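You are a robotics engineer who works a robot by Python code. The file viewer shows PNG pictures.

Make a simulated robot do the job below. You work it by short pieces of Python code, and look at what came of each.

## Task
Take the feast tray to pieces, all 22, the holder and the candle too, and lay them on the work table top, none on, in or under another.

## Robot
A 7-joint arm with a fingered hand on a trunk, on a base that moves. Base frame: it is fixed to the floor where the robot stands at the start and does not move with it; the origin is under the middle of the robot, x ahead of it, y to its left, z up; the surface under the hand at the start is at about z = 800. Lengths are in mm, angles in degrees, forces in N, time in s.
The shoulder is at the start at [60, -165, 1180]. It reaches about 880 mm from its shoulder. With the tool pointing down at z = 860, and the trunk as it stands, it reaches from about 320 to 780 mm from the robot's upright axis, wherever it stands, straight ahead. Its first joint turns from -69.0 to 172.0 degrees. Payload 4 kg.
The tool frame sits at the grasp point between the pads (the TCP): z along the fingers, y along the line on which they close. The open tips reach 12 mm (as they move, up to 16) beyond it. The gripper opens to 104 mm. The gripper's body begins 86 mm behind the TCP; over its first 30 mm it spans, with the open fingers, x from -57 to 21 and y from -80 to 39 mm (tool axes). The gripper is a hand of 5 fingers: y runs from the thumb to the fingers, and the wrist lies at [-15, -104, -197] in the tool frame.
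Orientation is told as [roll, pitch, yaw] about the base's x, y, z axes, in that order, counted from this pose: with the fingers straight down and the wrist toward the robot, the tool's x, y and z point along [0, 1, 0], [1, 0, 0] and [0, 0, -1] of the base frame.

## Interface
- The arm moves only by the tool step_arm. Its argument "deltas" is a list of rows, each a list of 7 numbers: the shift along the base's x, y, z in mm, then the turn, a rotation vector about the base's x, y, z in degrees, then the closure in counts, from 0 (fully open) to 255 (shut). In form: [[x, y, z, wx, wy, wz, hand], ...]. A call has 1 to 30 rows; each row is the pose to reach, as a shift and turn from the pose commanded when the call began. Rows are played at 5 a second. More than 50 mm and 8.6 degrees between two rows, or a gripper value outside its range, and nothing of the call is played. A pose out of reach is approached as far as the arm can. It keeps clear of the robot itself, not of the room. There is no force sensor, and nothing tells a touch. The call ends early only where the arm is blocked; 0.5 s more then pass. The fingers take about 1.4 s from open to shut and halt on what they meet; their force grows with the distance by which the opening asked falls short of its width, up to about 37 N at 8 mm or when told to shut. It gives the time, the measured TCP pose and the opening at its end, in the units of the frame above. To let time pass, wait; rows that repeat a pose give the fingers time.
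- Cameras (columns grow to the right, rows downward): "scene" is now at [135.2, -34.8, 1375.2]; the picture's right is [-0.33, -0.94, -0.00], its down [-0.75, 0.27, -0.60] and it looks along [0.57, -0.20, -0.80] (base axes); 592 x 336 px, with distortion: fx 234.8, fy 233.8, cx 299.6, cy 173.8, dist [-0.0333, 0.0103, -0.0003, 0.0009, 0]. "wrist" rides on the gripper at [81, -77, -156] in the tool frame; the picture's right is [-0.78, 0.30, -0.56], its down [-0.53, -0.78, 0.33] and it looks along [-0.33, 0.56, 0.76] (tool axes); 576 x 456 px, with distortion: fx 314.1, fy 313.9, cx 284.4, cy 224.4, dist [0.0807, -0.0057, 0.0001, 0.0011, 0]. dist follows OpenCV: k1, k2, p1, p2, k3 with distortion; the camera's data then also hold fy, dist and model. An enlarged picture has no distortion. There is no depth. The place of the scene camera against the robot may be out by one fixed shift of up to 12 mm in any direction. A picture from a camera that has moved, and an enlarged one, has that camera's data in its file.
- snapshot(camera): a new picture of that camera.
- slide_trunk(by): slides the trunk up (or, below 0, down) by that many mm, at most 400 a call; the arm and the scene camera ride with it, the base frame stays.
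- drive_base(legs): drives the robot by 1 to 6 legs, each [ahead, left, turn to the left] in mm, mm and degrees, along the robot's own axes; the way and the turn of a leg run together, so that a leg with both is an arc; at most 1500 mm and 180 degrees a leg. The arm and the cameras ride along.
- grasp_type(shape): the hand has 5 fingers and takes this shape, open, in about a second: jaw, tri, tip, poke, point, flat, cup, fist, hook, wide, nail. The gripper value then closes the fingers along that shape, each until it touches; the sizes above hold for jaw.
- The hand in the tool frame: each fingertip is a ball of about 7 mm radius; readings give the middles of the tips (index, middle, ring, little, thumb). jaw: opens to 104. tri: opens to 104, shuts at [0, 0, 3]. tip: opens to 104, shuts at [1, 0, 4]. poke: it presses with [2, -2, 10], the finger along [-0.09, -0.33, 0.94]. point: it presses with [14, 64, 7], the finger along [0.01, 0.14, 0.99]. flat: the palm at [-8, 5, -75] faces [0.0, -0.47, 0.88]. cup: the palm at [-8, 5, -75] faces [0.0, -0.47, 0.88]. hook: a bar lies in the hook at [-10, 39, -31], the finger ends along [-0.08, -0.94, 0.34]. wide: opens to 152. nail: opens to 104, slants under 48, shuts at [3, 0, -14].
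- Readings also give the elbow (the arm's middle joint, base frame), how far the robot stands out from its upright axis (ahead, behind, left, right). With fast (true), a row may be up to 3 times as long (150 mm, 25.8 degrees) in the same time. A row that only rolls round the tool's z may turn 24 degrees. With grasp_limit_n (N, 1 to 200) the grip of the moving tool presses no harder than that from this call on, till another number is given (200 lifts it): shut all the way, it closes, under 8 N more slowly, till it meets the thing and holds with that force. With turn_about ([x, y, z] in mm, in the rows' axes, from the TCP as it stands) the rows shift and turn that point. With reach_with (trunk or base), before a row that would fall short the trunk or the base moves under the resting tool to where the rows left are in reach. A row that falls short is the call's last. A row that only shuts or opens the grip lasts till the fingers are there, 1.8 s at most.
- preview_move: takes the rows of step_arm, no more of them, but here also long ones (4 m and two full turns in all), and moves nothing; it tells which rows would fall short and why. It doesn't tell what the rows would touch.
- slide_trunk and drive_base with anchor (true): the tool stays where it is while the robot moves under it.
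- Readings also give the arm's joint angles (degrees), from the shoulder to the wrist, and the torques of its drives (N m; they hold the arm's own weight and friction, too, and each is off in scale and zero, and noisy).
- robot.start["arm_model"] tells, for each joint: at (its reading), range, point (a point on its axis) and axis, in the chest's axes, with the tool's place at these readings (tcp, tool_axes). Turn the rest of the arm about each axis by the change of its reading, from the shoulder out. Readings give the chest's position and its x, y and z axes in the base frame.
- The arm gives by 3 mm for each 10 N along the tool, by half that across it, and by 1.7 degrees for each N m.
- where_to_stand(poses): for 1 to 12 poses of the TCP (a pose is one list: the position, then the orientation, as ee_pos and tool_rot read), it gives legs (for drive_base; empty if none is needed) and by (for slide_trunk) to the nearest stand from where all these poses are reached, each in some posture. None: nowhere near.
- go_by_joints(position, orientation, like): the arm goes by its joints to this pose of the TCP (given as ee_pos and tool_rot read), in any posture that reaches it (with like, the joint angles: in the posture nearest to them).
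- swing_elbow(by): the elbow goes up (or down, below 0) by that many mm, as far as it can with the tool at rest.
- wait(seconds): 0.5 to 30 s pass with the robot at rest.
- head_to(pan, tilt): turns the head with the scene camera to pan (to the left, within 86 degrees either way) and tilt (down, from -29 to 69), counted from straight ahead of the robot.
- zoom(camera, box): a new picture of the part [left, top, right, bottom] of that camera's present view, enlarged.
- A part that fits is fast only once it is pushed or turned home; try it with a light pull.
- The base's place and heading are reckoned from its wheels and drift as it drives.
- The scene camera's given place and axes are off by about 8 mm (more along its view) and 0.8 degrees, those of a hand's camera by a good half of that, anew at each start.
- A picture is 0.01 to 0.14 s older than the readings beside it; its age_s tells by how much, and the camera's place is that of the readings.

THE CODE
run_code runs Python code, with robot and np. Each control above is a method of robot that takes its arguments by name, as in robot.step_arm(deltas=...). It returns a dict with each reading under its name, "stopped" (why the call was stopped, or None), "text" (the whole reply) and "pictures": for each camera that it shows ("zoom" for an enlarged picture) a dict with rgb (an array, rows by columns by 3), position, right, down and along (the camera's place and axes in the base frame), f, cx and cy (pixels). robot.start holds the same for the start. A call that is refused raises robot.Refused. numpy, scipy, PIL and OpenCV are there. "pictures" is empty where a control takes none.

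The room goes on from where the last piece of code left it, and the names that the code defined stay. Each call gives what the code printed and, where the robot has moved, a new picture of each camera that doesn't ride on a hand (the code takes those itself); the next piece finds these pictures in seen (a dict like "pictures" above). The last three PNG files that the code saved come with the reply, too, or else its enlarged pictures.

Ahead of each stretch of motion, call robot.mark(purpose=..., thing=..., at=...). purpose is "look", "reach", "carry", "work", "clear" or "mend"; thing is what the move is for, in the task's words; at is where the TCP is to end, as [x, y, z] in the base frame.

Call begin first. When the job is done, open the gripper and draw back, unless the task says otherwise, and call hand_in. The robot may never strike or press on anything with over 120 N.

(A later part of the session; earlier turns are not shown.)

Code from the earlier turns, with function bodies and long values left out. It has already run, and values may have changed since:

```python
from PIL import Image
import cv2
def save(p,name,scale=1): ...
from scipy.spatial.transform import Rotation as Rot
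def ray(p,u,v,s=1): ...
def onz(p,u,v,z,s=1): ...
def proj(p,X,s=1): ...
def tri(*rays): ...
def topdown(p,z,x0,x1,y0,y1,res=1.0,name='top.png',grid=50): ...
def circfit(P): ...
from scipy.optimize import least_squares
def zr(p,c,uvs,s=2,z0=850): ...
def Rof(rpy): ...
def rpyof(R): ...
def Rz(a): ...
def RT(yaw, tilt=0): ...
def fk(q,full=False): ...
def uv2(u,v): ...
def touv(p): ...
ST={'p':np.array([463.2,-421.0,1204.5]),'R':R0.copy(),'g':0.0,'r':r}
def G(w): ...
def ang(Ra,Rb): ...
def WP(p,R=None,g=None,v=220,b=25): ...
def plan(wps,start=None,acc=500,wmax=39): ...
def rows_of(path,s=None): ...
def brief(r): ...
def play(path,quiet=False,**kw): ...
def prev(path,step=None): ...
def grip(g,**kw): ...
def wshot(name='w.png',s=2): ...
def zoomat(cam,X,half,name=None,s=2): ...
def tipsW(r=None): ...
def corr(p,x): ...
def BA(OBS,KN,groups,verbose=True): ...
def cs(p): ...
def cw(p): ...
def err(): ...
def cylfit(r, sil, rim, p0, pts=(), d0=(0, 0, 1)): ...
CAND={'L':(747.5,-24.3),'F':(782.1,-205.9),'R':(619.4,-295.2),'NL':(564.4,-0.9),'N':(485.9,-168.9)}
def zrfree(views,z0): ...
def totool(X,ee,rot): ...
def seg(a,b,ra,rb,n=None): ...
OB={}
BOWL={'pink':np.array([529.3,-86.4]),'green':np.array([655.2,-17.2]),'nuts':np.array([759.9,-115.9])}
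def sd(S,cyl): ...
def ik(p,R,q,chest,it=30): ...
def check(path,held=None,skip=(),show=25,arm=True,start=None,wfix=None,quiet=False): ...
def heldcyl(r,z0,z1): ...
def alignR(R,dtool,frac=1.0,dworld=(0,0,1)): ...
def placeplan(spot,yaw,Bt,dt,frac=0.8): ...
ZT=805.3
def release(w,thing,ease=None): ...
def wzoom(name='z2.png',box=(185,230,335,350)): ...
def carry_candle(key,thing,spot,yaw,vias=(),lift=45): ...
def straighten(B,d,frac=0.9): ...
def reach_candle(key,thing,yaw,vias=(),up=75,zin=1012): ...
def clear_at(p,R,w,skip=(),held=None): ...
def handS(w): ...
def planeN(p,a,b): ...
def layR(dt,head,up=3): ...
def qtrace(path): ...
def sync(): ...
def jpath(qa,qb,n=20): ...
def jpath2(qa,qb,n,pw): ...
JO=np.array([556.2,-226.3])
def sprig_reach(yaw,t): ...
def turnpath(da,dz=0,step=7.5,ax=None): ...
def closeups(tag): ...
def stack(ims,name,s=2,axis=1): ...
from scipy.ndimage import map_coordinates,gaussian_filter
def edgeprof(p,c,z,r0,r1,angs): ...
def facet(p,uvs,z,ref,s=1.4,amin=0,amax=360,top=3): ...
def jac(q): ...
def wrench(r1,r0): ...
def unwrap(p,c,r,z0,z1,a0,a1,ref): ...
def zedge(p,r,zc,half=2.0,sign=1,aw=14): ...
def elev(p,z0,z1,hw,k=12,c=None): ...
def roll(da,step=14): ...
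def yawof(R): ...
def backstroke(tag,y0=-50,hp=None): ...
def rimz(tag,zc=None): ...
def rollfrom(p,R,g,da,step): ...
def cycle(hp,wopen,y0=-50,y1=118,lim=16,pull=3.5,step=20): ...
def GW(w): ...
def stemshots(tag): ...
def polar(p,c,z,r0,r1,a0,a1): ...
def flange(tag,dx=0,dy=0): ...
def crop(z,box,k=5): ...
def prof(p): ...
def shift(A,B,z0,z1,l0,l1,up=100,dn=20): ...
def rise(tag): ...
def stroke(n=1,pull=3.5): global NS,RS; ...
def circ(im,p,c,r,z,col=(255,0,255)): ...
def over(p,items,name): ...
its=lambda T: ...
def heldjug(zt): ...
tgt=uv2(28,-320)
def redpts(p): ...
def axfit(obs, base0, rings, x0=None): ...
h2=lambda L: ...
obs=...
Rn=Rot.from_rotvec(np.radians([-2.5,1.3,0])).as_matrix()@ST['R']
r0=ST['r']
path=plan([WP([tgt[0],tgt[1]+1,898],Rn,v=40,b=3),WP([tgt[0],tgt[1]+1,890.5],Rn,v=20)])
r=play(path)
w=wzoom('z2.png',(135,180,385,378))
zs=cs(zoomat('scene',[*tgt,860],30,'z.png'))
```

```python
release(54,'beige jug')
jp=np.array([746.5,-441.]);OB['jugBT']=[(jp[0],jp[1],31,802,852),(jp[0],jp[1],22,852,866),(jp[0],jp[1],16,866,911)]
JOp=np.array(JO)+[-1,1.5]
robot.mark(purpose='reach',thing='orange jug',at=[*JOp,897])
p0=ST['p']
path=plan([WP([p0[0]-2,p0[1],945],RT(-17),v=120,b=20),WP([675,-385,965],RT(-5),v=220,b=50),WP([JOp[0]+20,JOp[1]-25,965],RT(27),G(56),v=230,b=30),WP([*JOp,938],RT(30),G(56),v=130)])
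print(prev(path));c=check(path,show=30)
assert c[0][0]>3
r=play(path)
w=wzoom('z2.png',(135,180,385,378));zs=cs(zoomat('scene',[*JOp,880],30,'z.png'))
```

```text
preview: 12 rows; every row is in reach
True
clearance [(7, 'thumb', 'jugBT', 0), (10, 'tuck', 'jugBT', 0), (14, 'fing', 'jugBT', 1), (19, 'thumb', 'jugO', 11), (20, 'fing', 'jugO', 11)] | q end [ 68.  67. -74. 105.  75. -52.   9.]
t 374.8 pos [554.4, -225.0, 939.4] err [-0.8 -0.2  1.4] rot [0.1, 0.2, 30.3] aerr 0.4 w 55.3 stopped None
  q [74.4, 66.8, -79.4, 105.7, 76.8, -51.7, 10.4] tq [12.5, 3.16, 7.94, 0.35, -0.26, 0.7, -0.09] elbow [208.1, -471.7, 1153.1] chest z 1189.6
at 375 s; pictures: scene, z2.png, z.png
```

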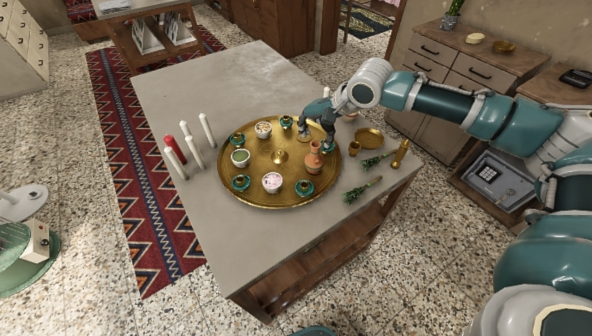

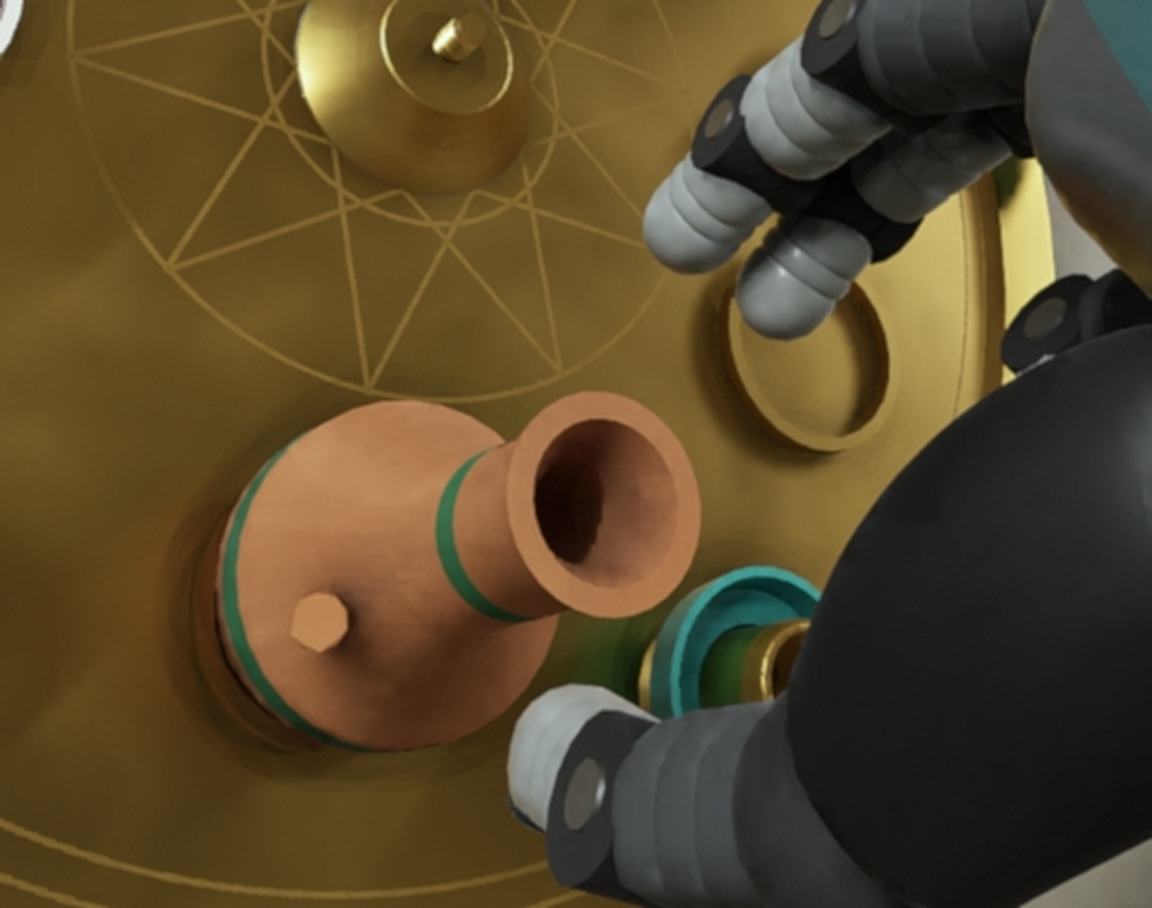

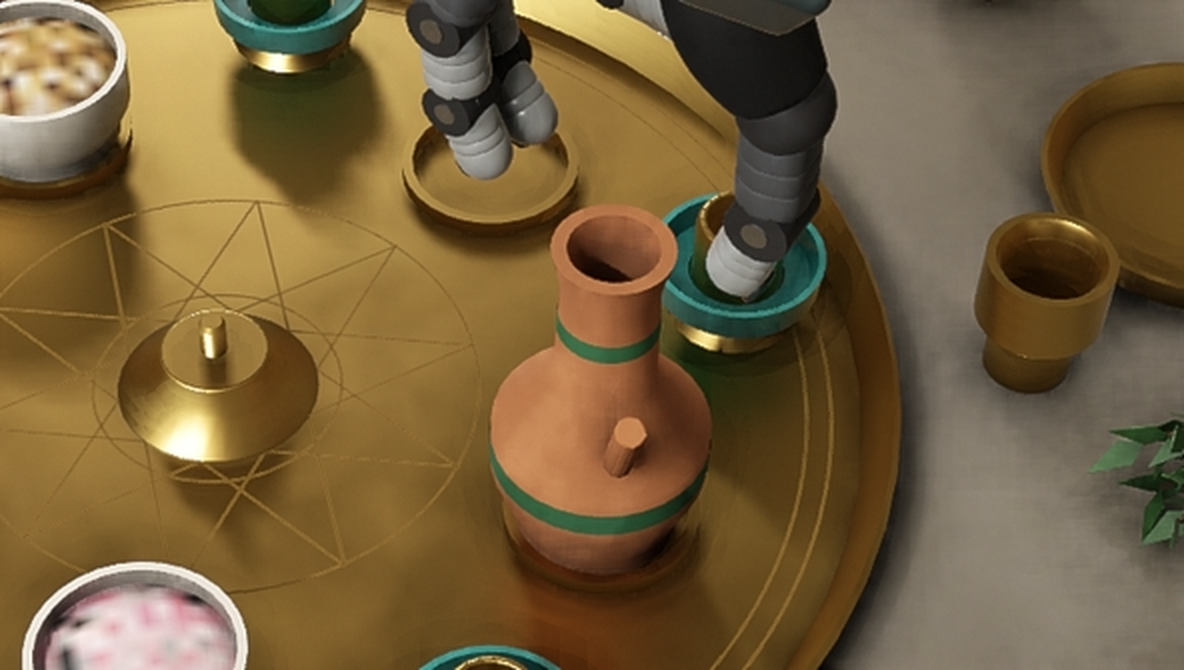

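```python
M,e=tri(ray(w,603,503,2),ray(zs,614,249,2));Mw=onz(w,603,503,915.5,2);print(M,e,Mw)
gp=np.r_[(M[:2]+Mw[:2])/2-err()[:2]*0.5,897]+ST['R']@[1.0,2.5,0];print(gp)
path=plan([WP([gp[0],gp[1],925],v=80,b=8),WP(gp,g=G(46),v=80)])
c=check(path,show=20)
path+=[(gp,ST['R'],255)]
r=play(path,grasp_limit_n=14);print(r['fingertips'])
w=wzoom('z2.png',(135,180,385,378));zs=cs(zoomat('scene',[*JOp,880],30,'z.png'))
```

```text
[ 565.2 -230.2  900.7] [0.4, 0.4] [ 555.9 -227.9  915.5]
[ 562.6 -226.8  897. ]
clearance [(1, 'thumb', 'jugO', 3), (11, 'tuck', 'jugO', 3), (13, 'fing', 'jugO', 3)] | q end [ 70.  65. -81. 102.  75. -46.   9.]
t 377.9 pos [563.9, -226.5, 898.1] err [1.3 0.3 1.1] rot [0.1, 0.3, 30.3] aerr 0.4 w 19.0 stopped None
  q [70.1, 64.8, -80.5, 102.1, 74.2, -47.1, 9.5] tq [12.23, 3.72, 7.42, 0.47, -0.27, 0.71, -0.09] elbow [212.1, -464.8, 1138.5] chest z 1189.9
[[9.1, 12.8, 3.7], [-9.3, 12.2, 3.3], [-25.1, -6.7, -55.5], [-36.1, -7.9, -62.0], [0.0, -23.1, 2.9]]
at 378 s; pictures: scene, z2.png, z.png
```

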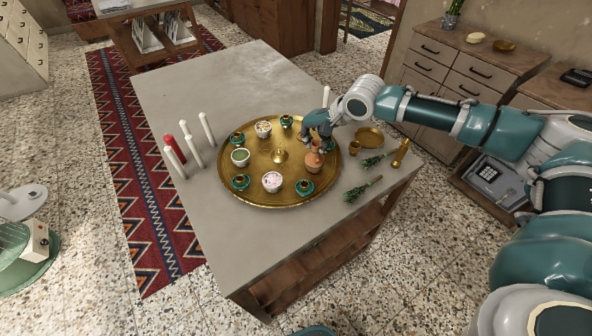

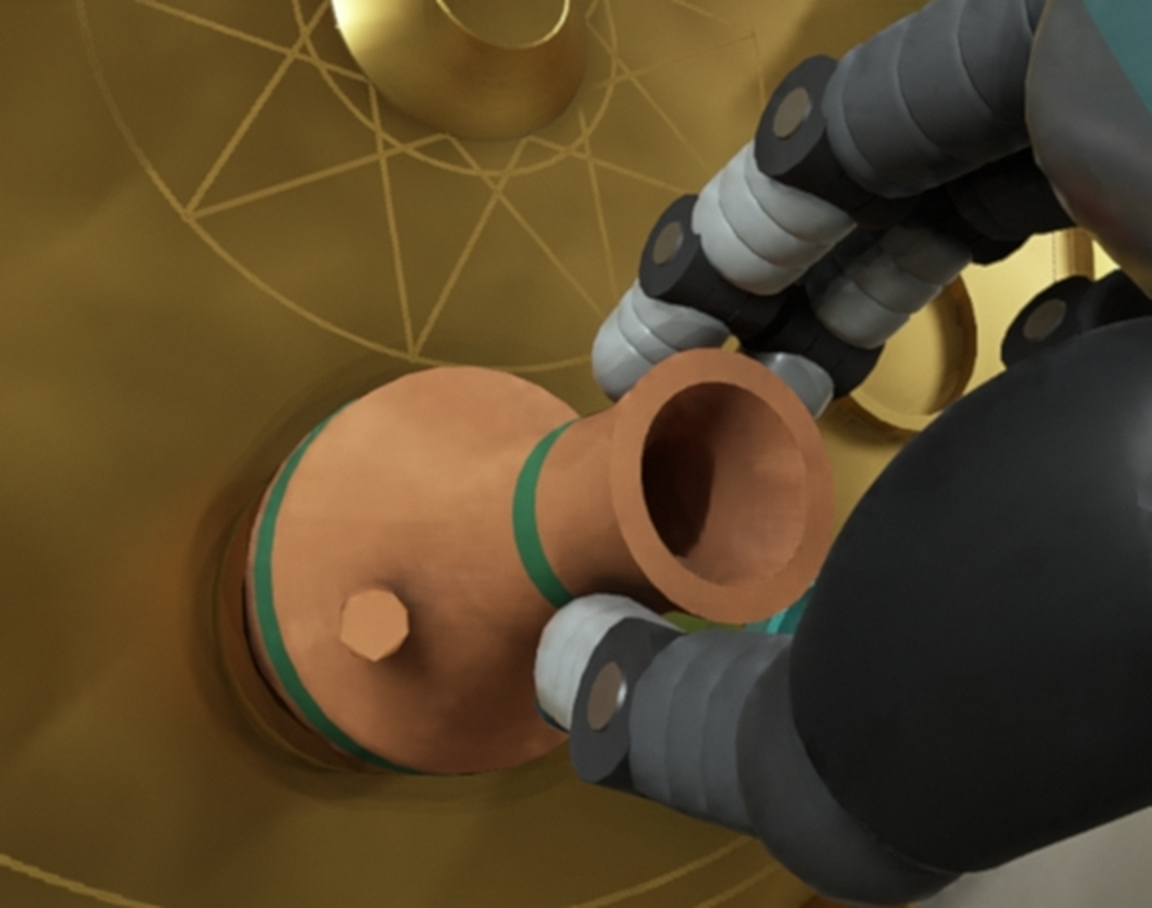

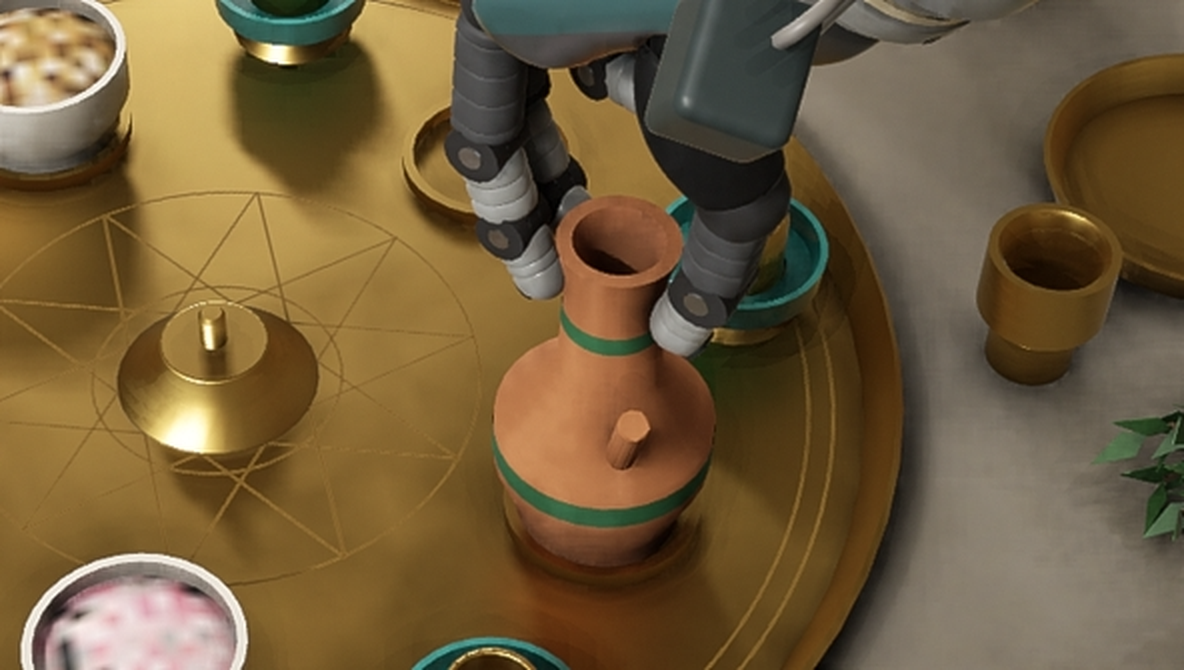

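```python
OB.pop('jugO')
jt=uv2(-13,-247);Rp=RT(0)
off=np.array([0,-4.0,0])
tgt=(np.r_[jt,0]-Rp@off)[:2];print(jt,tgt)
zoff=898.1-808+0.5;zp=803+zoff
held=[np.r_[h[:3]+off,h[3]] for h in heldjug(zoff)]
p0=ST['p']
path=plan([WP(p0+[0,0,14],v=45,b=5),WP(p0+[6,-6,62],v=110,b=25),WP([tgt[0]-8,tgt[1]+8,958],RT(3),v=170,b=35),WP([*tgt,zp+10],Rp,v=90)],acc=350)
print(prev(path));c=check(path,held=held,wfix=28,show=40,skip=('tray',))
print(clear_at(np.r_[tgt,zp],Rp,54))
```

```text
[ 691.7 -380.9] [ 695.7 -380.9]
preview: 14 rows; every row is in reach
True
clearance [(4, 'held', 'table', 0), (19, 'held', 'jugBT', 13), (24, 'held', 'sockR', 7), (25, 'fing', 'wR', 13), (28, 'held', 'dishT', 13), (31, 'tuck', 'jugBT', 13), (32, 'fing', 'jugBT', 13), (35, 'held', 'ringR', 0)] | q end [ 74.  53. -78.  62.  75. -48.  11.]
(18, 'fing', 'wR')
at 378 s; pictures: scene
```

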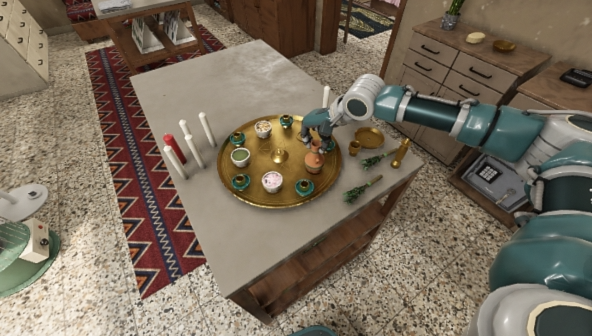

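```python
for y in (0,-6,-12): print(y,clear_at(np.r_[tgt,zp],RT(y),52),clear_at(np.r_[tgt,zp+50],RT(y),52))
Rp=RT(-8);tgt=(np.r_[jt,0]-Rp@off)[:2]
path=plan([WP(p0+[0,0,14],v=45,b=5),WP(p0+[6,-6,62],v=110,b=25),WP([tgt[0]-8,tgt[1]+8,958],RT(-5),v=170,b=35),WP([*tgt,zp+10],Rp,v=90)],acc=350)
assert prev(path);c=check(path,held=held,wfix=28,show=40,skip=('tray',))
robot.mark(purpose='carry',thing='orange jug',at=[*tgt,zp])
r=play(path);print(r['fingertips'])
w=wzoom('z2.png',(135,180,385,378));zs=cs(zoomat('scene',[*tgt,860],30,'z.png'))
```

```text
0 (19, 'fing', 'wR') (26, 'fing', 'wR')
-6 (20, 'fing', 'wR') (27, 'fing', 'wR')
-12 (20, 'fing', 'jugBT') (29, 'fing', 'wR')
preview: 14 rows; every row is in reach
clearance [(4, 'held', 'table', 0), (19, 'held', 'jugBT', 13), (24, 'held', 'sockR', 7), (26, 'fing', 'wR', 13), (29, 'fing', 'jugBT', 13), (29, 'held', 'dishT', 13), (30, 'tuck', 'jugBT', 13), (35, 'held', 'ringR', 0)] | q end [ 74.  53. -79.  64.  68. -50.  25.]
t 381.7 pos [694.9, -379.8, 903.9] err [-0.8  1.6  0.3] rot [-0.1, 0.0, -7.6] aerr 0.4 w 15.5 stopped None
  q [74.4, 53.5, -79.2, 66.6, 66.2, -50.4, 26.5] tq [17.74, 3.4, 7.51, 0.48, -0.42, 0.77, -0.08] elbow [270.9, -426.6, 1134.6] chest z 1190.7
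[[8.7, 11.9, 3.2], [-9.1, 11.3, 3.5], [-24.8, -3.9, -66.3], [-37.3, -5.4, -68.8], [1.5, -21.8, 2.6]]
at 382 s; pictures: scene, z2.png, z.png
```

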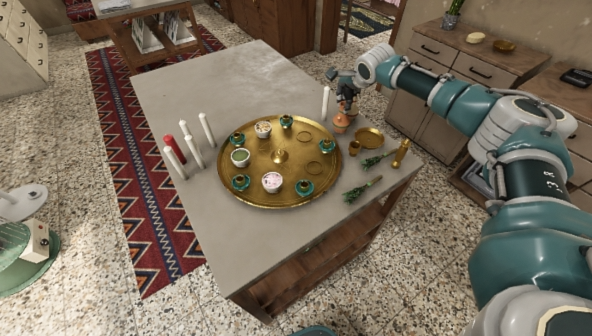

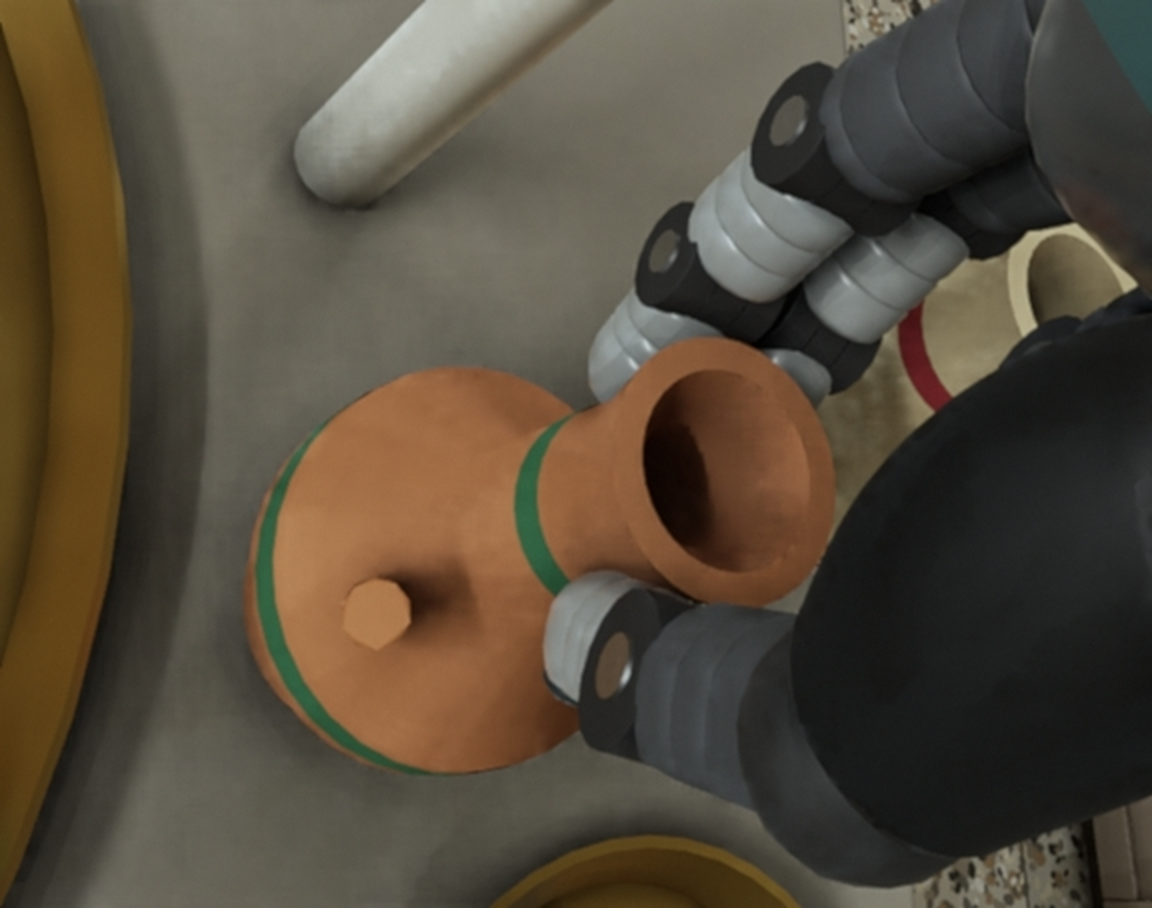

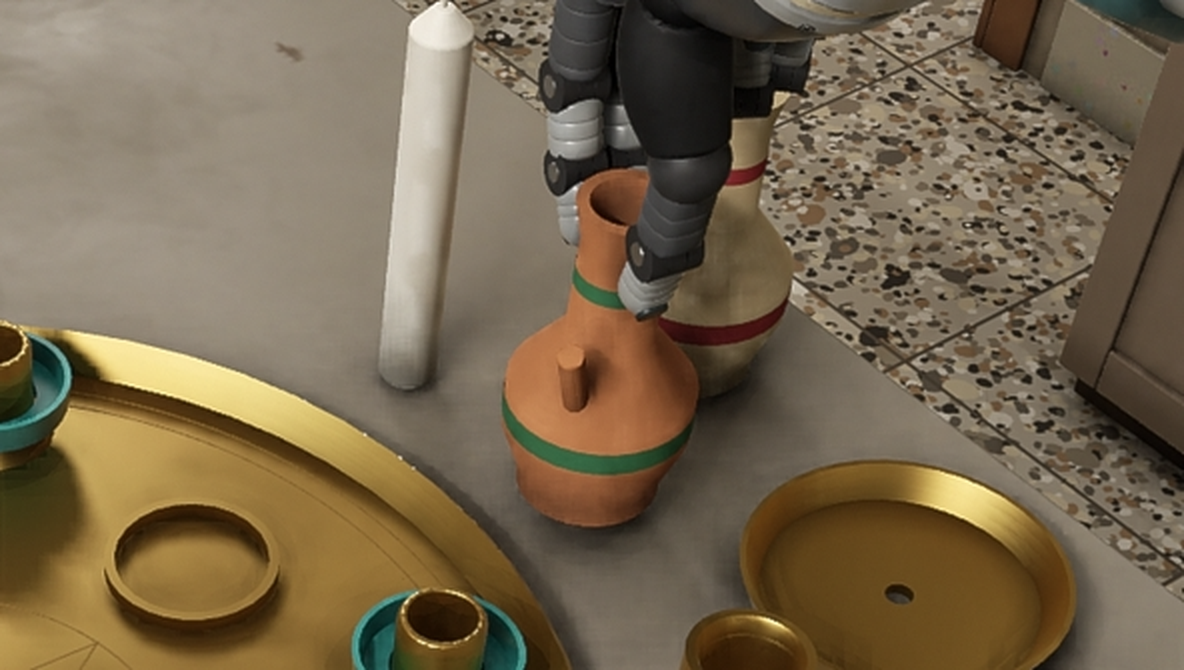

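```python
r0=ST['r']
path=plan([WP([*tgt,897],v=40,b=3),WP([*tgt,891.3],v=20)])
r=play(path);print(wrench(r,r0))
zs=cs(zoomat('scene',[*tgt,860],30,'z.png'))
# measure bowls and rings meanwhile
ZB={k:cs(zoomat('scene',[*v,835],14)) for k,v in BOWL.items()}
ZR={k:cs(zoomat('scene',[*v[:2],830],12)) for k,v in CAND.items()}
print(BOWL,CAND)
Image.fromarray(np.concatenate([elev(ZB[k],775,885,38,k=6,c=BOWL[k]) for k in BOWL],1)).save('a.png')
Image.fromarray(np.concatenate([elev(ZR[k],785,870,30,k=5,c=CAND[k]) for k in CAND],1)).save('b.png')
```

```text
t 382.6 pos [694.6, -381.4, 894.1] err [-1.1  0.   2.8] rot [-0.1, -0.1, -7.6] aerr 0.4 w 15.6 stopped None
  q [73.3, 53.2, -79.1, 65.8, 66.0, -49.1, 26.4] tq [14.64, 2.31, 5.97, 0.01, -0.25, 0.47, -0.15] elbow [269.8, -429.3, 1130.1] chest z 1192.2
([2.2, -0.1, -5.2], [0.11, 0.25, 0.13])
{'pink': array([529.3, -86.4]), 'green': array([655.2, -17.2]), 'nuts': array([ 759.9, -115.9])} {'L': (747.5, -24.3), 'F': (782.1, -205.9), 'R': (619.4, -295.2), 'NL': (564.4, -0.9), 'N': (485.9, -168.9)}
at 383 s; pictures: scene, z.png, a.png, b.png
```

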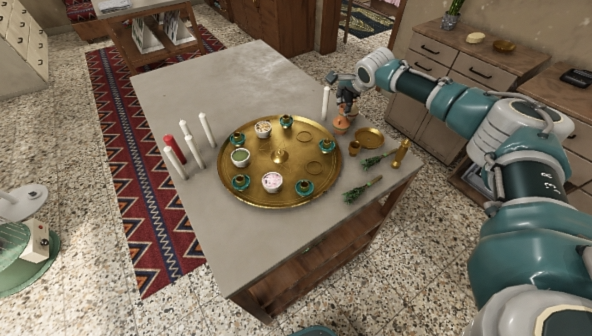

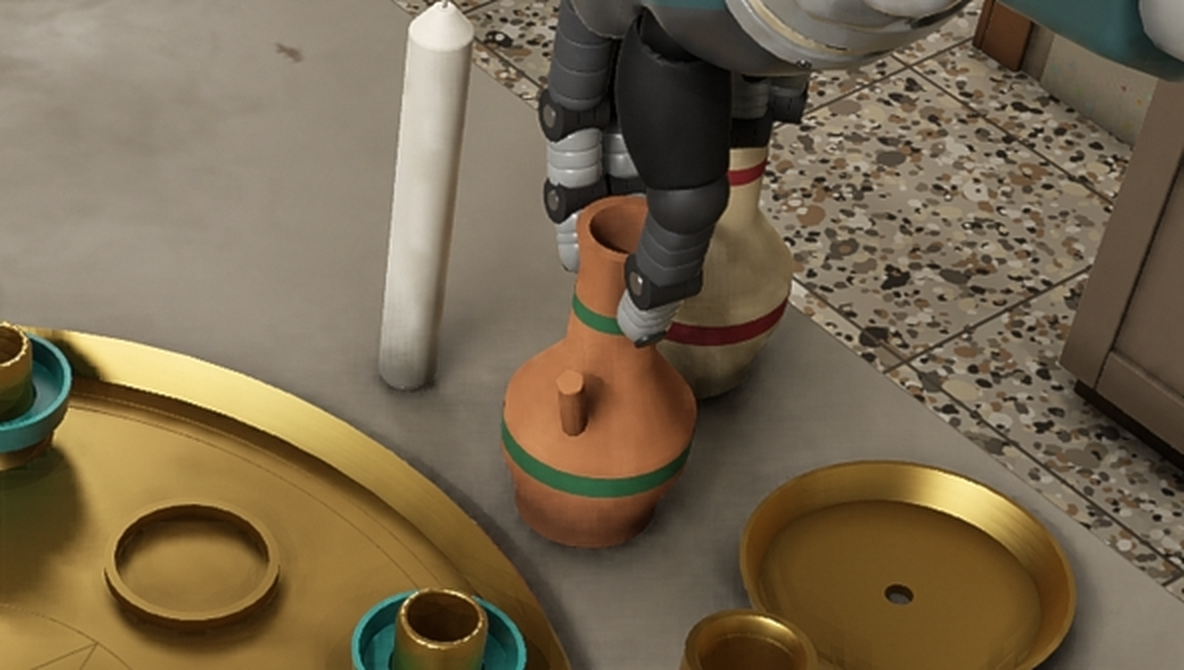

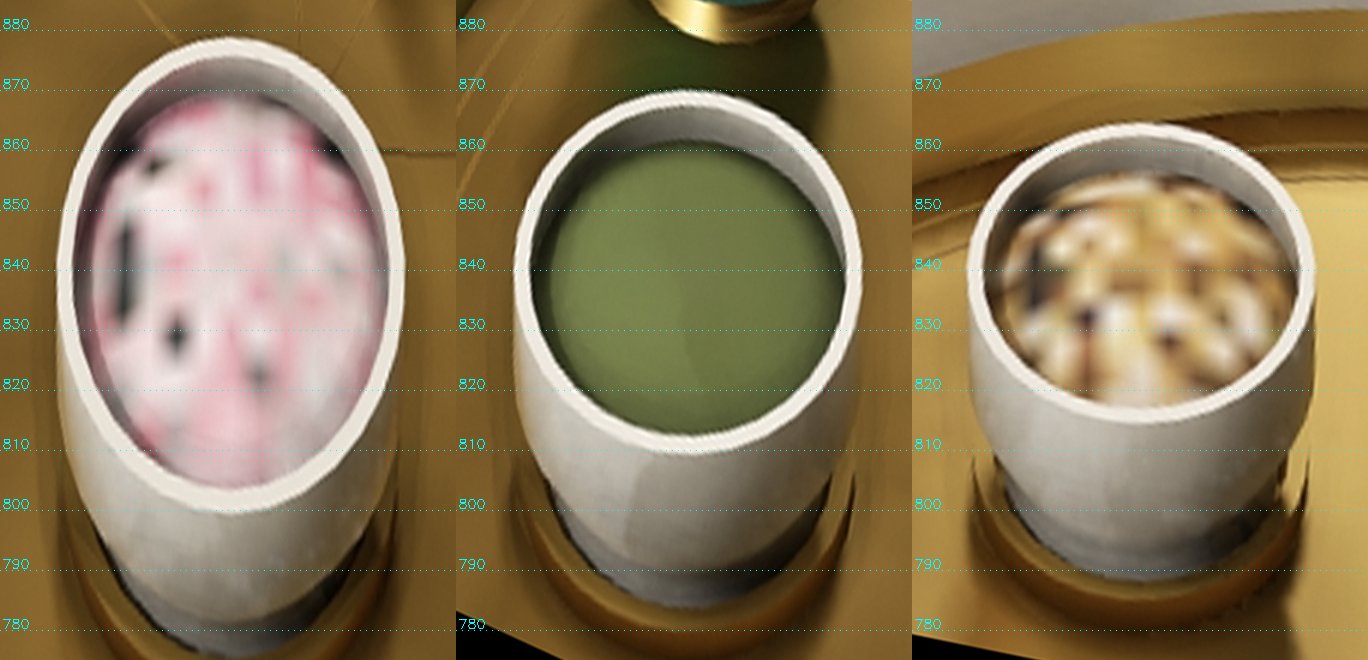

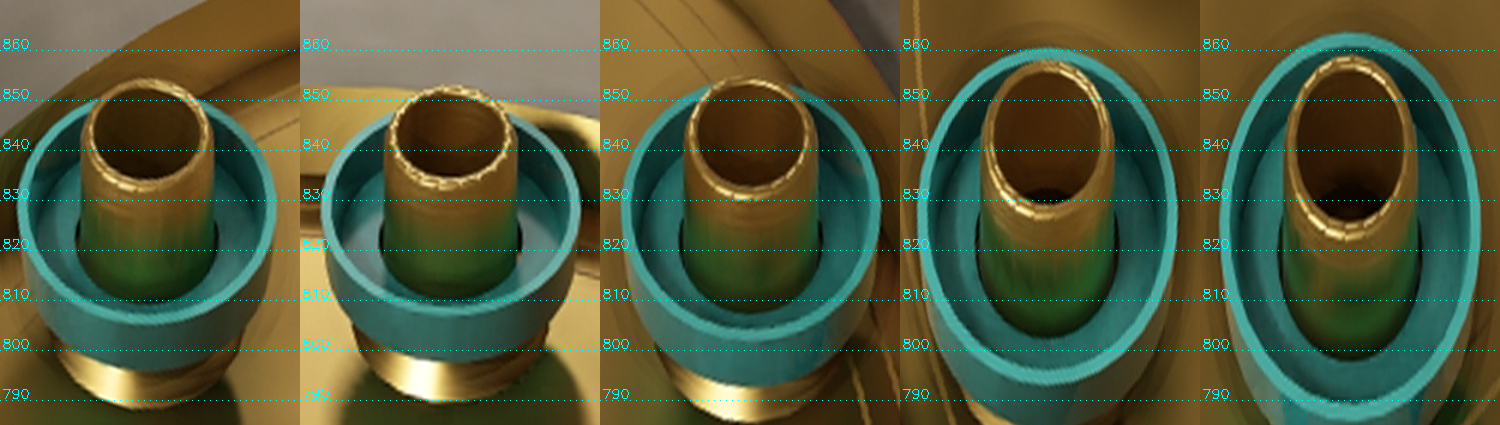

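```python
OB['jugOT']=[(691.5,-380.5,31,802,852),(691.5,-380.5,22,852,866),(691.5,-380.5,16,866,911),(666,-363,6,855,880)]
from scipy.optimize import minimize
X0=np.array([(22,265),(-56,262),(-134,274),(-140,198),(-226,276),(-215,200),(-225,122),(-240,45)],float);RR=np.array([29.5]*3+[26]*5)
fixed=[((100,224),10+12),((88,283),10+12),((-248,-55),24)]
def cons(x):
    P=x[:-1].reshape(-1,2);g=x[-1];o=[]
    for i in range(8):
        o+=[np.hypot(*P[i])-197-RR[i]-g,P[i,0]+282-RR[i]-g,324-P[i,1]-RR[i]-g]
        o+=[np.hypot(*(P[i]-c))-r_-RR[i]-g for c,r_ in fixed]
        o+=[np.hypot(*(P[i]-P[j]))-RR[i]-RR[j]-g for j in range(i)]
    return np.array(o)
s_=minimize(lambda x:-x[-1]+1e-5*np.sum((x[:-1]-X0.ravel())**2),np.r_[X0.ravel(),10],constraints={'type':'ineq','fun':cons},method='SLSQP')
SL=s_.x[:-1].reshape(-1,2);print(s_.x[-1],SL.round());print([uv2(*q).round() for q in SL])
def topview(name,extra=()):
    im=np.full((900,900,3),235,np.uint8);f=lambda p:(int(450-touv(np.array(p[:2]))[1]*1.1),int(520-touv(np.array(p[:2]))[0]*1.1))
    cv2.rectangle(im,f(uv2(-282,324)),f(uv2(500,-374)),(0,0,0),1)
    for k,cy in OB.items():
        for c_ in cy: cv2.circle(im,f(c_),int(c_[2]*1.1),(160,90,0),1)
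        cv2.putText(im,k,f(cy[0]),0,0.4,(0,0,0),1)
    for p,r_ in extra: cv2.circle(im,f(p),int(r_*1.1),(255,0,255),1)
    Image.fromarray(im).save(name)
topview('a.png',[(uv2(*q),r_) for q,r_ in zip(SL,RR)])
s=cs(robot.snapshot(camera='scene')['pictures']['scene'])
zl=cs(zoomat('scene',[*uv2(-130,200),ZT],70))
over(zl,[(uv2(*q),r_,ZT) for q,r_ in zip(SL,RR)],'b.png')
```

```text
21.21614510773354 [[  19.  259.]
 [ -61.  259.]
 [-158.  273.]
 [-143.  198.]
 [-235.  277.]
 [-216.  206.]
 [-204.  134.]
 [-235.   67.]]
[array([591., 116.]), array([514.,  95.]), array([416.,  84.]), array([450.,  15.]), array([341.,  67.]), array([378.,   4.]), array([408., -63.]), array([ 396., -135.])]
at 383 s; pictures: a.png, b.png
```

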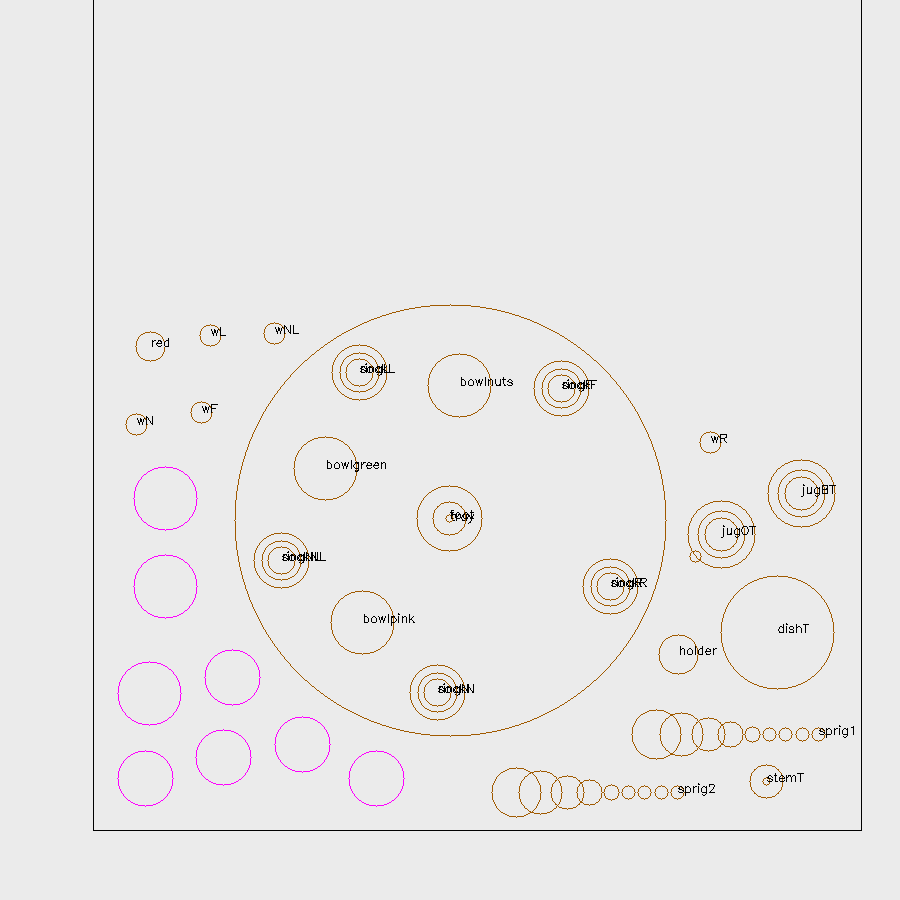

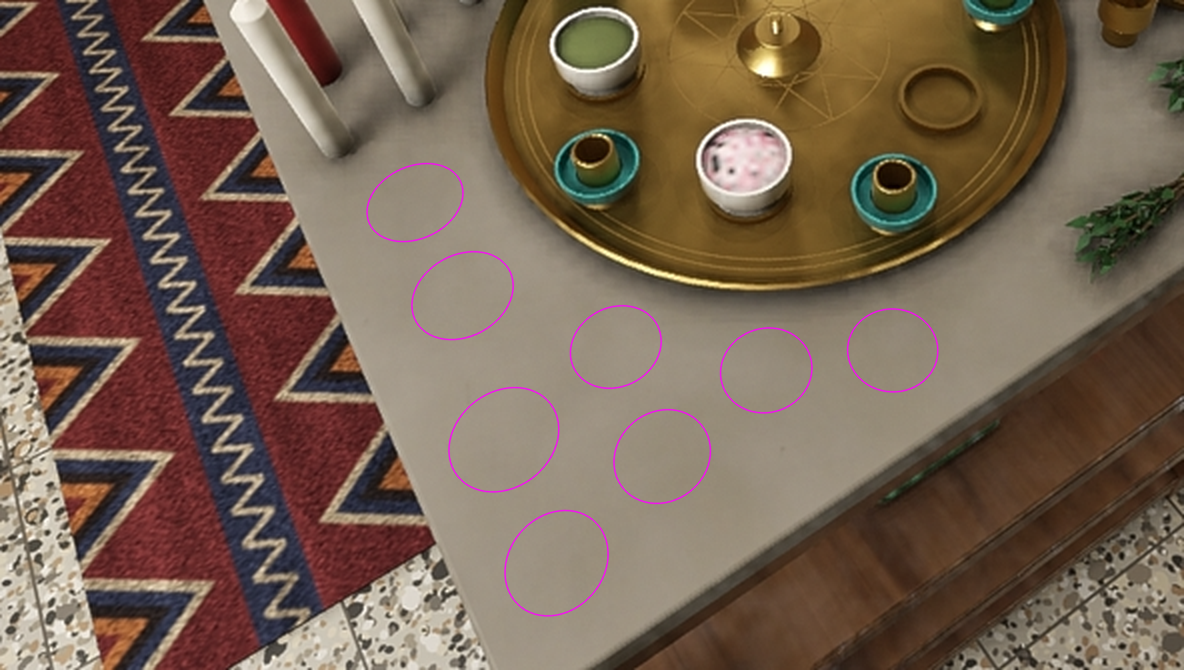

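```python
print(robot.start['arm_model'] if False else [j['range'] for j in robot.start['arm_model']['joints']] if 'joints' in robot.start['arm_model'] else robot.start['arm_model'])
q0=np.array(ST['r']['joint angles']);ch=np.array(ST['r']['chest position'])
for u,v in [(19,259),(5,259),(-10,262)]:
    p=np.r_[uv2(u,v),831]
    print(u,v,[(y,)+clear_at(p,RT(y),76,skip=('table','tray')) for y in (-75,-60,-45,-30,-15,0,15,45,75,90,105,120)])
```

```text
{'at': [67.08, 74.48, -18.68, 99.59, 78.3, -104.08, 14.49], 'range': [[-66.0, 170.0], [-23.0, 147.0], [-147.0, 147.0], [2.0, 144.0], [-164.0, 164.0], [-115.0, 115.0], [-172.0, 172.0]], 'point': [[58.0, -90.2, 0.4], [58.0, -160.2, 0.7], [83.2, -258.6, -9.5], [155.0, -486.2, -18.3], [223.6, -479.5, 60.0], [354.5, -425.5, 225.2], [387.7, -425.8, 181.4]], 'axis': [[0.0, -1.0, 0.004], [-0.3879, -0.0037, -0.9217], [0.2467, -0.9639, -0.0999], [-0.7171, -0.2509, 0.6503], [0.6017, 0.2481, 0.7592], [0.1992, -0.9671, 0.1582], [0.6039, -0.006, -0.797]], 'slides': [False, False, False, False, False, False, False], 'tcp': [459.5, -412.0, 28.2], 'tool_axes': [[0.0003, 1.0, -0.0074], [1.0, -0.0002, 0.0026], [0.0026, -0.0074, -1.0]]}
19 259 [(-75, 34, 'palm', 'wN'), (-60, 37, 'fing', 'wF'), (-45, 27, 'fing', 'wF'), (-30, 21, 'fing', 'wF'), (-15, 21, 'fing', 'wF'), (0, 14, 'fing', 'wN'), (15, 7, 'fing', 'wN'), (45, 7, 'fing', 'wN'), (75, 10, 'tuck', 'wN'), (90, 2, 'tuck', 'wN'), (105, 3, 'tuck', 'wN'), (120, -4, 'palm', 'wF')]
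5 259 [(-75, 36, 'fing', 'ringNL'), (-60, 41, 'fing', 'ringNL'), (-45, 41, 'fing', 'wF'), (-30, 34, 'fing', 'wF'), (-15, 33, 'fing', 'wF'), (0, 25, 'fing', 'wN'), (15, 20, 'fing', 'wN'), (45, 20, 'fing', 'wN'), (75, 20, 'tuck', 'wN'), (90, 14, 'tuck', 'wN'), (105, 17, 'palm', 'wN'), (120, 10, 'palm', 'wF')]
-10 262 [(-75, 33, 'fing', 'ringNL'), (-60, 36, 'fing', 'ringNL'), (-45, 44, 'fing', 'ringNL'), (-30, 49, 'tuck', 'ringNL'), (-15, 43, 'fing', 'wN'), (0, 36, 'fing', 'wN'), (15, 33, 'fing', 'wN'), (45, 33, 'fing', 'wN'), (75, 31, 'tuck', 'wN'), (90, 28, 'tuck', 'wN'), (105, 32, 'palm', 'wN'), (120, 24, 'palm', 'wF')]
at 383 s; pictures: none, as the robot has not moved
```

```python
SL[0]=(14,260);SL[1]=(-67,260)
for i,q in enumerate(SL):
    z=831 if i<3 else 815;o=[]
    for y in (-30,0,30,60,90):
        p=np.r_[uv2(*q),z]
        pth=[(np.array([640,-140,930.]),RT(0),100),(p+[0,0,60],RT(y),100),(p,RT(y),100)]
        t=robot.preview_move(deltas=rows_of(pth))['text'].split('\n')[0]
        qq=qtrace(pth)[-1]
        o.append((y,'ok' if t.startswith('every') else t[:90],qq[:7].astype(int).tolist()))
    print(i,q.round());[print('   ',k) for k in o]
```

```text
0 [ 14. 260.]
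    (-30, 'ok', [68, 0, -89, 72, 33, -93, 104])
    (0, 'ok', [69, 9, -90, 82, 33, -75, 81])
    (30, 'ok', [69, 16, -89, 84, 43, -56, 49])
    (60, 'ok', [70, 17, -88, 76, 73, -44, 0])
    (90, 'ok', [69, 12, -82, 60, 99, -57, -52])
1 [-67. 260.]
    (-30, 'ok', [65, 6, -90, 92, 32, -103, 113])
    (0, 'ok', [67, 16, -92, 101, 29, -85, 90])
    (30, 'ok', [67, 23, -92, 103, 35, -63, 60])
    (60, 'ok', [69, 26, -91, 97, 60, -46, 17])
    (90, 'ok', [69, 23, -88, 85, 92, -50, -36])
2 [-158.  273.]
    (-30, 'ok', [69, 7, -101, 108, 39, -109, 131])
    (0, 'ok', [64, 18, -96, 117, 25, -96, 100])
    (30, 'ok', [64, 27, -95, 120, 27, -73, 71])
    (60, 'ok', [66, 32, -94, 115, 45, -51, 33])
    (90, 'ok', [69, 31, -94, 106, 80, -45, -18])
3 [-143.  198.]
    (-30, 'ok', [61, 20, -93, 111, 27, -107, 117])
    (0, 'ok', [62, 30, -95, 118, 23, -86, 93])
    (30, 'ok', [62, 38, -93, 118, 28, -62, 62])
    (60, 'ok', [65, 42, -93, 112, 54, -43, 19])
    (90, 'ok', [67, 39, -91, 101, 90, -46, -36])
4 [-235.  277.]
    (-30, 'ok', [74, 4, -113, 118, 45, -110, 149])
    (0, 'ok', [58, 18, -102, 127, 18, -104, 107])
    (30, 'ok', [59, 29, -101, 130, 16, -80, 78])
    (60, 'ok', [61, 36, -98, 127, 32, -56, 43])
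    (90, 'ok', [66, 36, -99, 119, 65, -43, -4])
5 [-216.  206.]
    (-30, 'ok', [68, 20, -107, 123, 34, -109, 136])
    (0, 'ok', [59, 32, -99, 129, 17, -95, 99])
    (30, 'ok', [58, 42, -96, 130, 20, -69, 69])
    (60, 'ok', [62, 47, -95, 125, 41, -47, 30])
    (90, 'ok', [66, 46, -96, 116, 79, -42, -23])
6 [-204.  134.]
    (-30, 'ok', [58, 35, -94, 126, 24, -106, 118])
    (0, 'ok', [58, 46, -95, 130, 17, -84, 92])
    (30, 'ok', [58, 55, -93, 129, 25, -57, 60])
    (60, 'ok', [63, 57, -94, 122, 55, -39, 13])
    (90, 'ok', [65, 54, -92, 112, 92, -45, -42])
7 [-235.   67.]
    (-30, 'ok', [56, 49, -94, 132, 20, -99, 115])
    (0, 'ok', [55, 61, -94, 134, 16, -74, 88])
    (30, 'ok', [56, 68, -92, 131, 28, -47, 53])
    (60, 'ok', [62, 69, -95, 122, 67, -33, -4])
    (90, 'ok', [62, 65, -90, 112, 101, -46, -56])
at 383 s; pictures: scene
```

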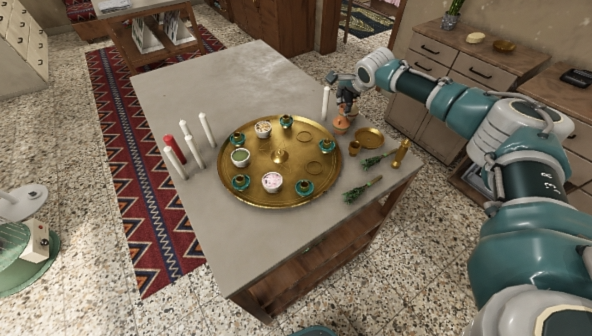

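```python
release(52,'orange jug')
b=BOWL['nuts']+[1,0]
robot.mark(purpose='reach',thing='bowl of nuts',at=[*b,835])
p0=ST['p']
path=plan([WP([p0[0]-2,p0[1],948],v=120,b=22),WP([678,-290,950],RT(-8),G(56),v=230,b=50),WP([b[0]-8,b[1]-14,905],RT(-8),G(80),v=230,b=30),WP([*b,872],RT(-8),G(80),v=120)])
print(prev(path));c=check(path,show=30)
assert c[0][0]>3 and all(k[0]>15 for k in c if k[2]=='wR')
r=play(path)
w=wzoom('z2.png',(135,180,385,378));zs=cs(zoomat('scene',[*b,850],25,'z.png'))
```

```text
preview: 12 rows; every row is in reach
True
clearance [(5, 'thumb', 'jugOT', 0), (12, 'tuck', 'jugOT', 0), (15, 'fing', 'jugOT', 1), (22, 'fing', 'jugBT', 0), (22, 'fing', 'wR', 0), (24, 'thumb', 'bowlnuts', 11), (25, 'tuck', 'jugBT', 0), (26, 'fing', 'bowlnuts', 11)] | q end [ 75.  21. -83.  53.  51. -56.  50.]
t 387.3 pos [760.0, -114.7, 873.6] err [-0.9  1.2  1.6] rot [-0.1, 0.0, -7.6] aerr 0.4 w 82.9 stopped None
  q [76.1, 21.5, -83.9, 54.7, 50.6, -57.0, 50.7] tq [20.91, 1.04, 5.55, 0.71, -0.73, 0.53, -0.06] elbow [374.1, -269.5, 1113.8] chest z 1189.1
at 387 s; pictures: scene, z2.png, z.png
```

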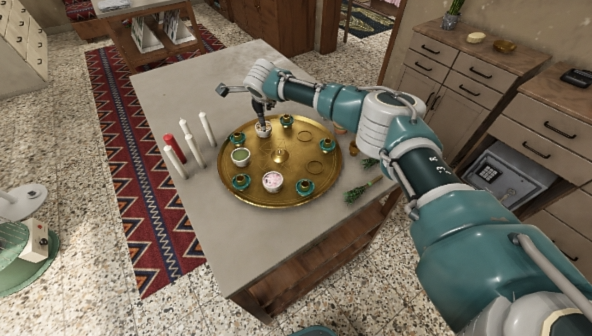

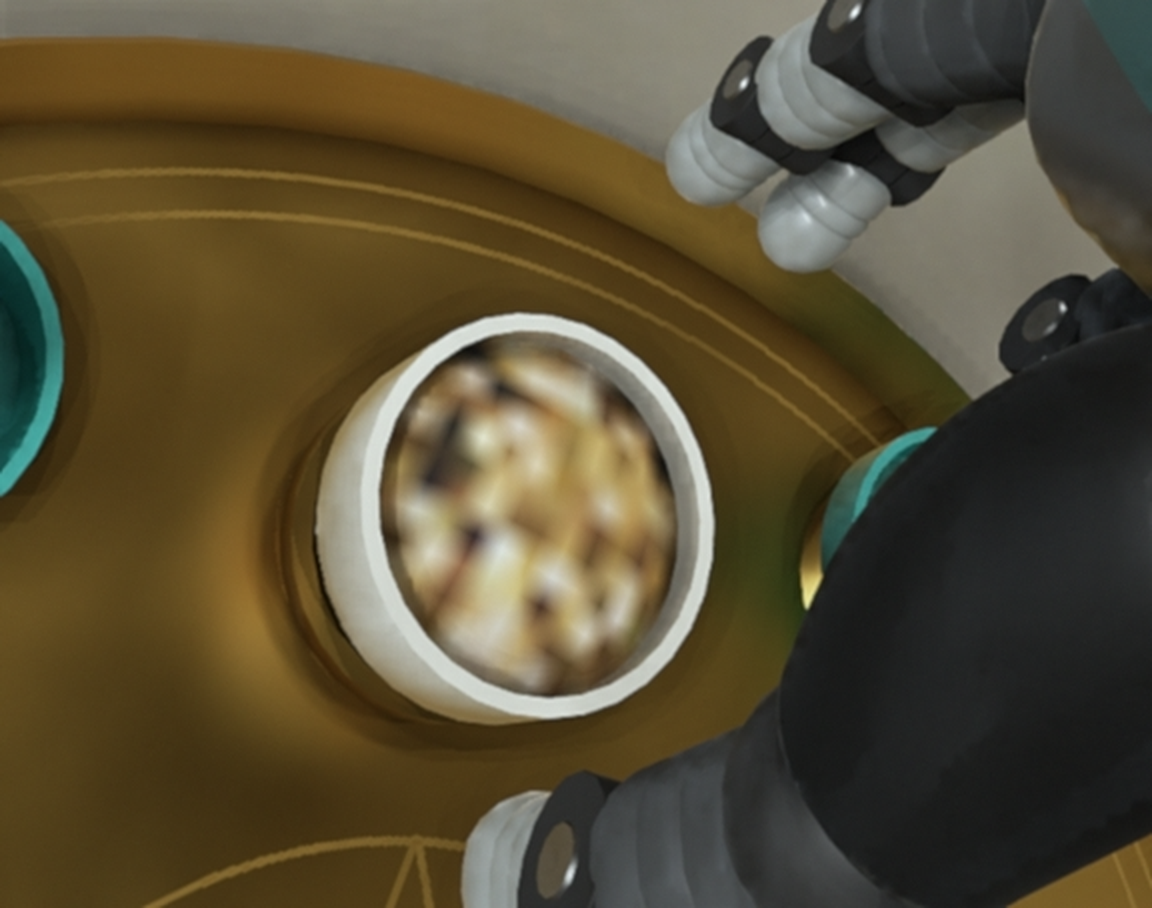

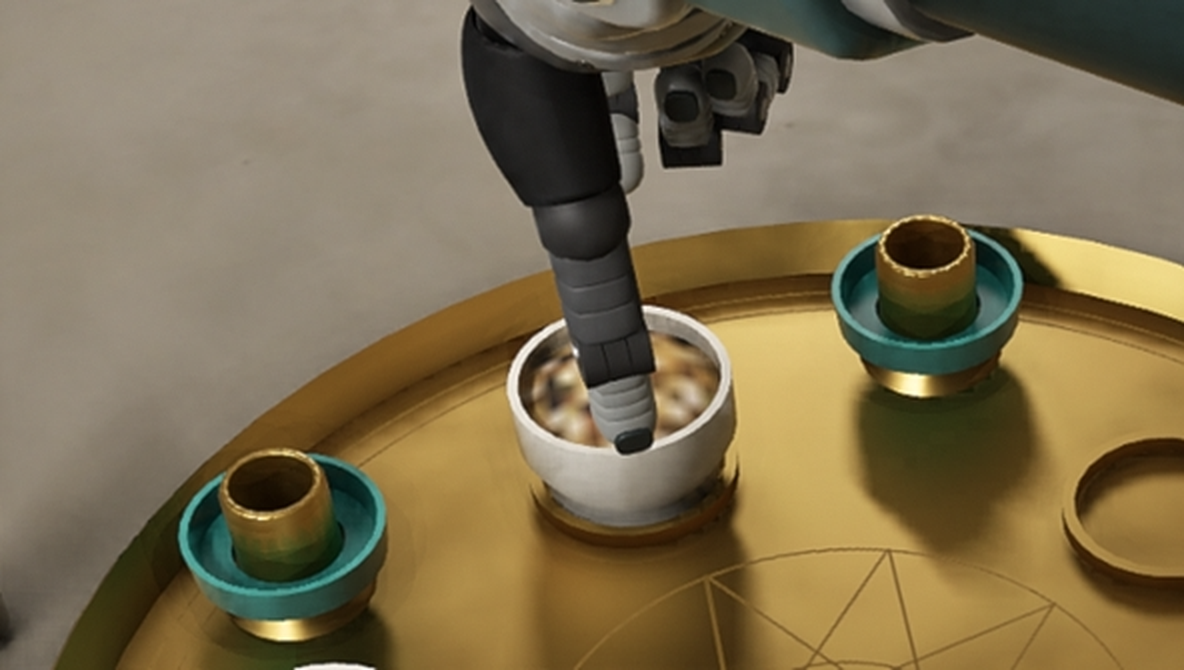

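```python
def ridgepts(p,c,r,z,feat,hw=4.0,n=72):
    g=gaussian_filter(feat(p['rgb'].astype(float)),0.8);rs=np.linspace(r-hw,r+hw,61);out=[]
    for a in np.linspace(0,2*np.pi,n,endpoint=False):
        uv=proj(p,np.c_[c[0]+rs*np.cos(a),c[1]+rs*np.sin(a),np.full(61,z)])
        if uv.min()<2 or uv[:,0].max()>g.shape[1]-3 or uv[:,1].max()>g.shape[0]-3: continue
        v=map_coordinates(g,[uv[:,1],uv[:,0]],order=1);i=v.argmax();th=v[i]-0.35*(v[i]-max(v[:i+1].min(),v[i:].min()))
        if v[i]-max(v[:i+1].min(),v[i:].min())<14: continue
        a0=i;a1=i
        while a0>0 and v[a0-1]>th: a0-=1
        while a1<60 and v[a1+1]>th: a1+=1
        if (a1-a0)*2*hw/60>3.6: continue
        out.append((uv[a0]+uv[a1])/2)
    return np.array(out)
fwhite=lambda a:a.min(2)
fteal=lambda a:(a[...,1]+a[...,2])/2*(a[...,2]>a[...,0]*1.15)
def rimfit(pics,c,r,z,feat,fixz=False,fixr=False,hws=(6,3.5,3)):
    x=np.r_[c[:2],z,r]
    for hw in hws:
        PX=[ridgepts(p,x[:2],x[3],x[2],feat,hw) for p in pics]
        def f(y):
            o=[np.linalg.norm(np.array([onz(p,*q,y[2])[:2] for q in px])-y[:2],axis=1)-y[3] for p,px in zip(pics,PX) if len(px)]
            return np.r_[np.concatenate(o),(y[2]-z)*(30 if fixz else 0.05),(y[3]-r)*(30 if fixr else 0.05)]
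        s_=least_squares(f,x,loss='cauchy',f_scale=0.3);x=s_.x
    return x.round(1),[len(k) for k in PX],round(float(np.median(np.abs(s_.fun))),2)
x,n,e=rimfit([w,zs],b,27.8,842,fwhite);print(x,n,e)
print(rimfit([w],b,27.8,842,fwhite,fixz=True),rimfit([zs],b,27.8,842,fwhite,fixz=True))
over(w,[(x,x[3],x[2])],'a.png')
```

```text
[ 760.5 -113.9  838.3   27.8] [72, 30] 0.05
(array([ 759.2, -112.1,  842. ,   27.3]), [72], 0.04) (array([ 758.1, -115.6,  842. ,   27.6]), [60], 0.07)
at 387 s; pictures: a.png
```

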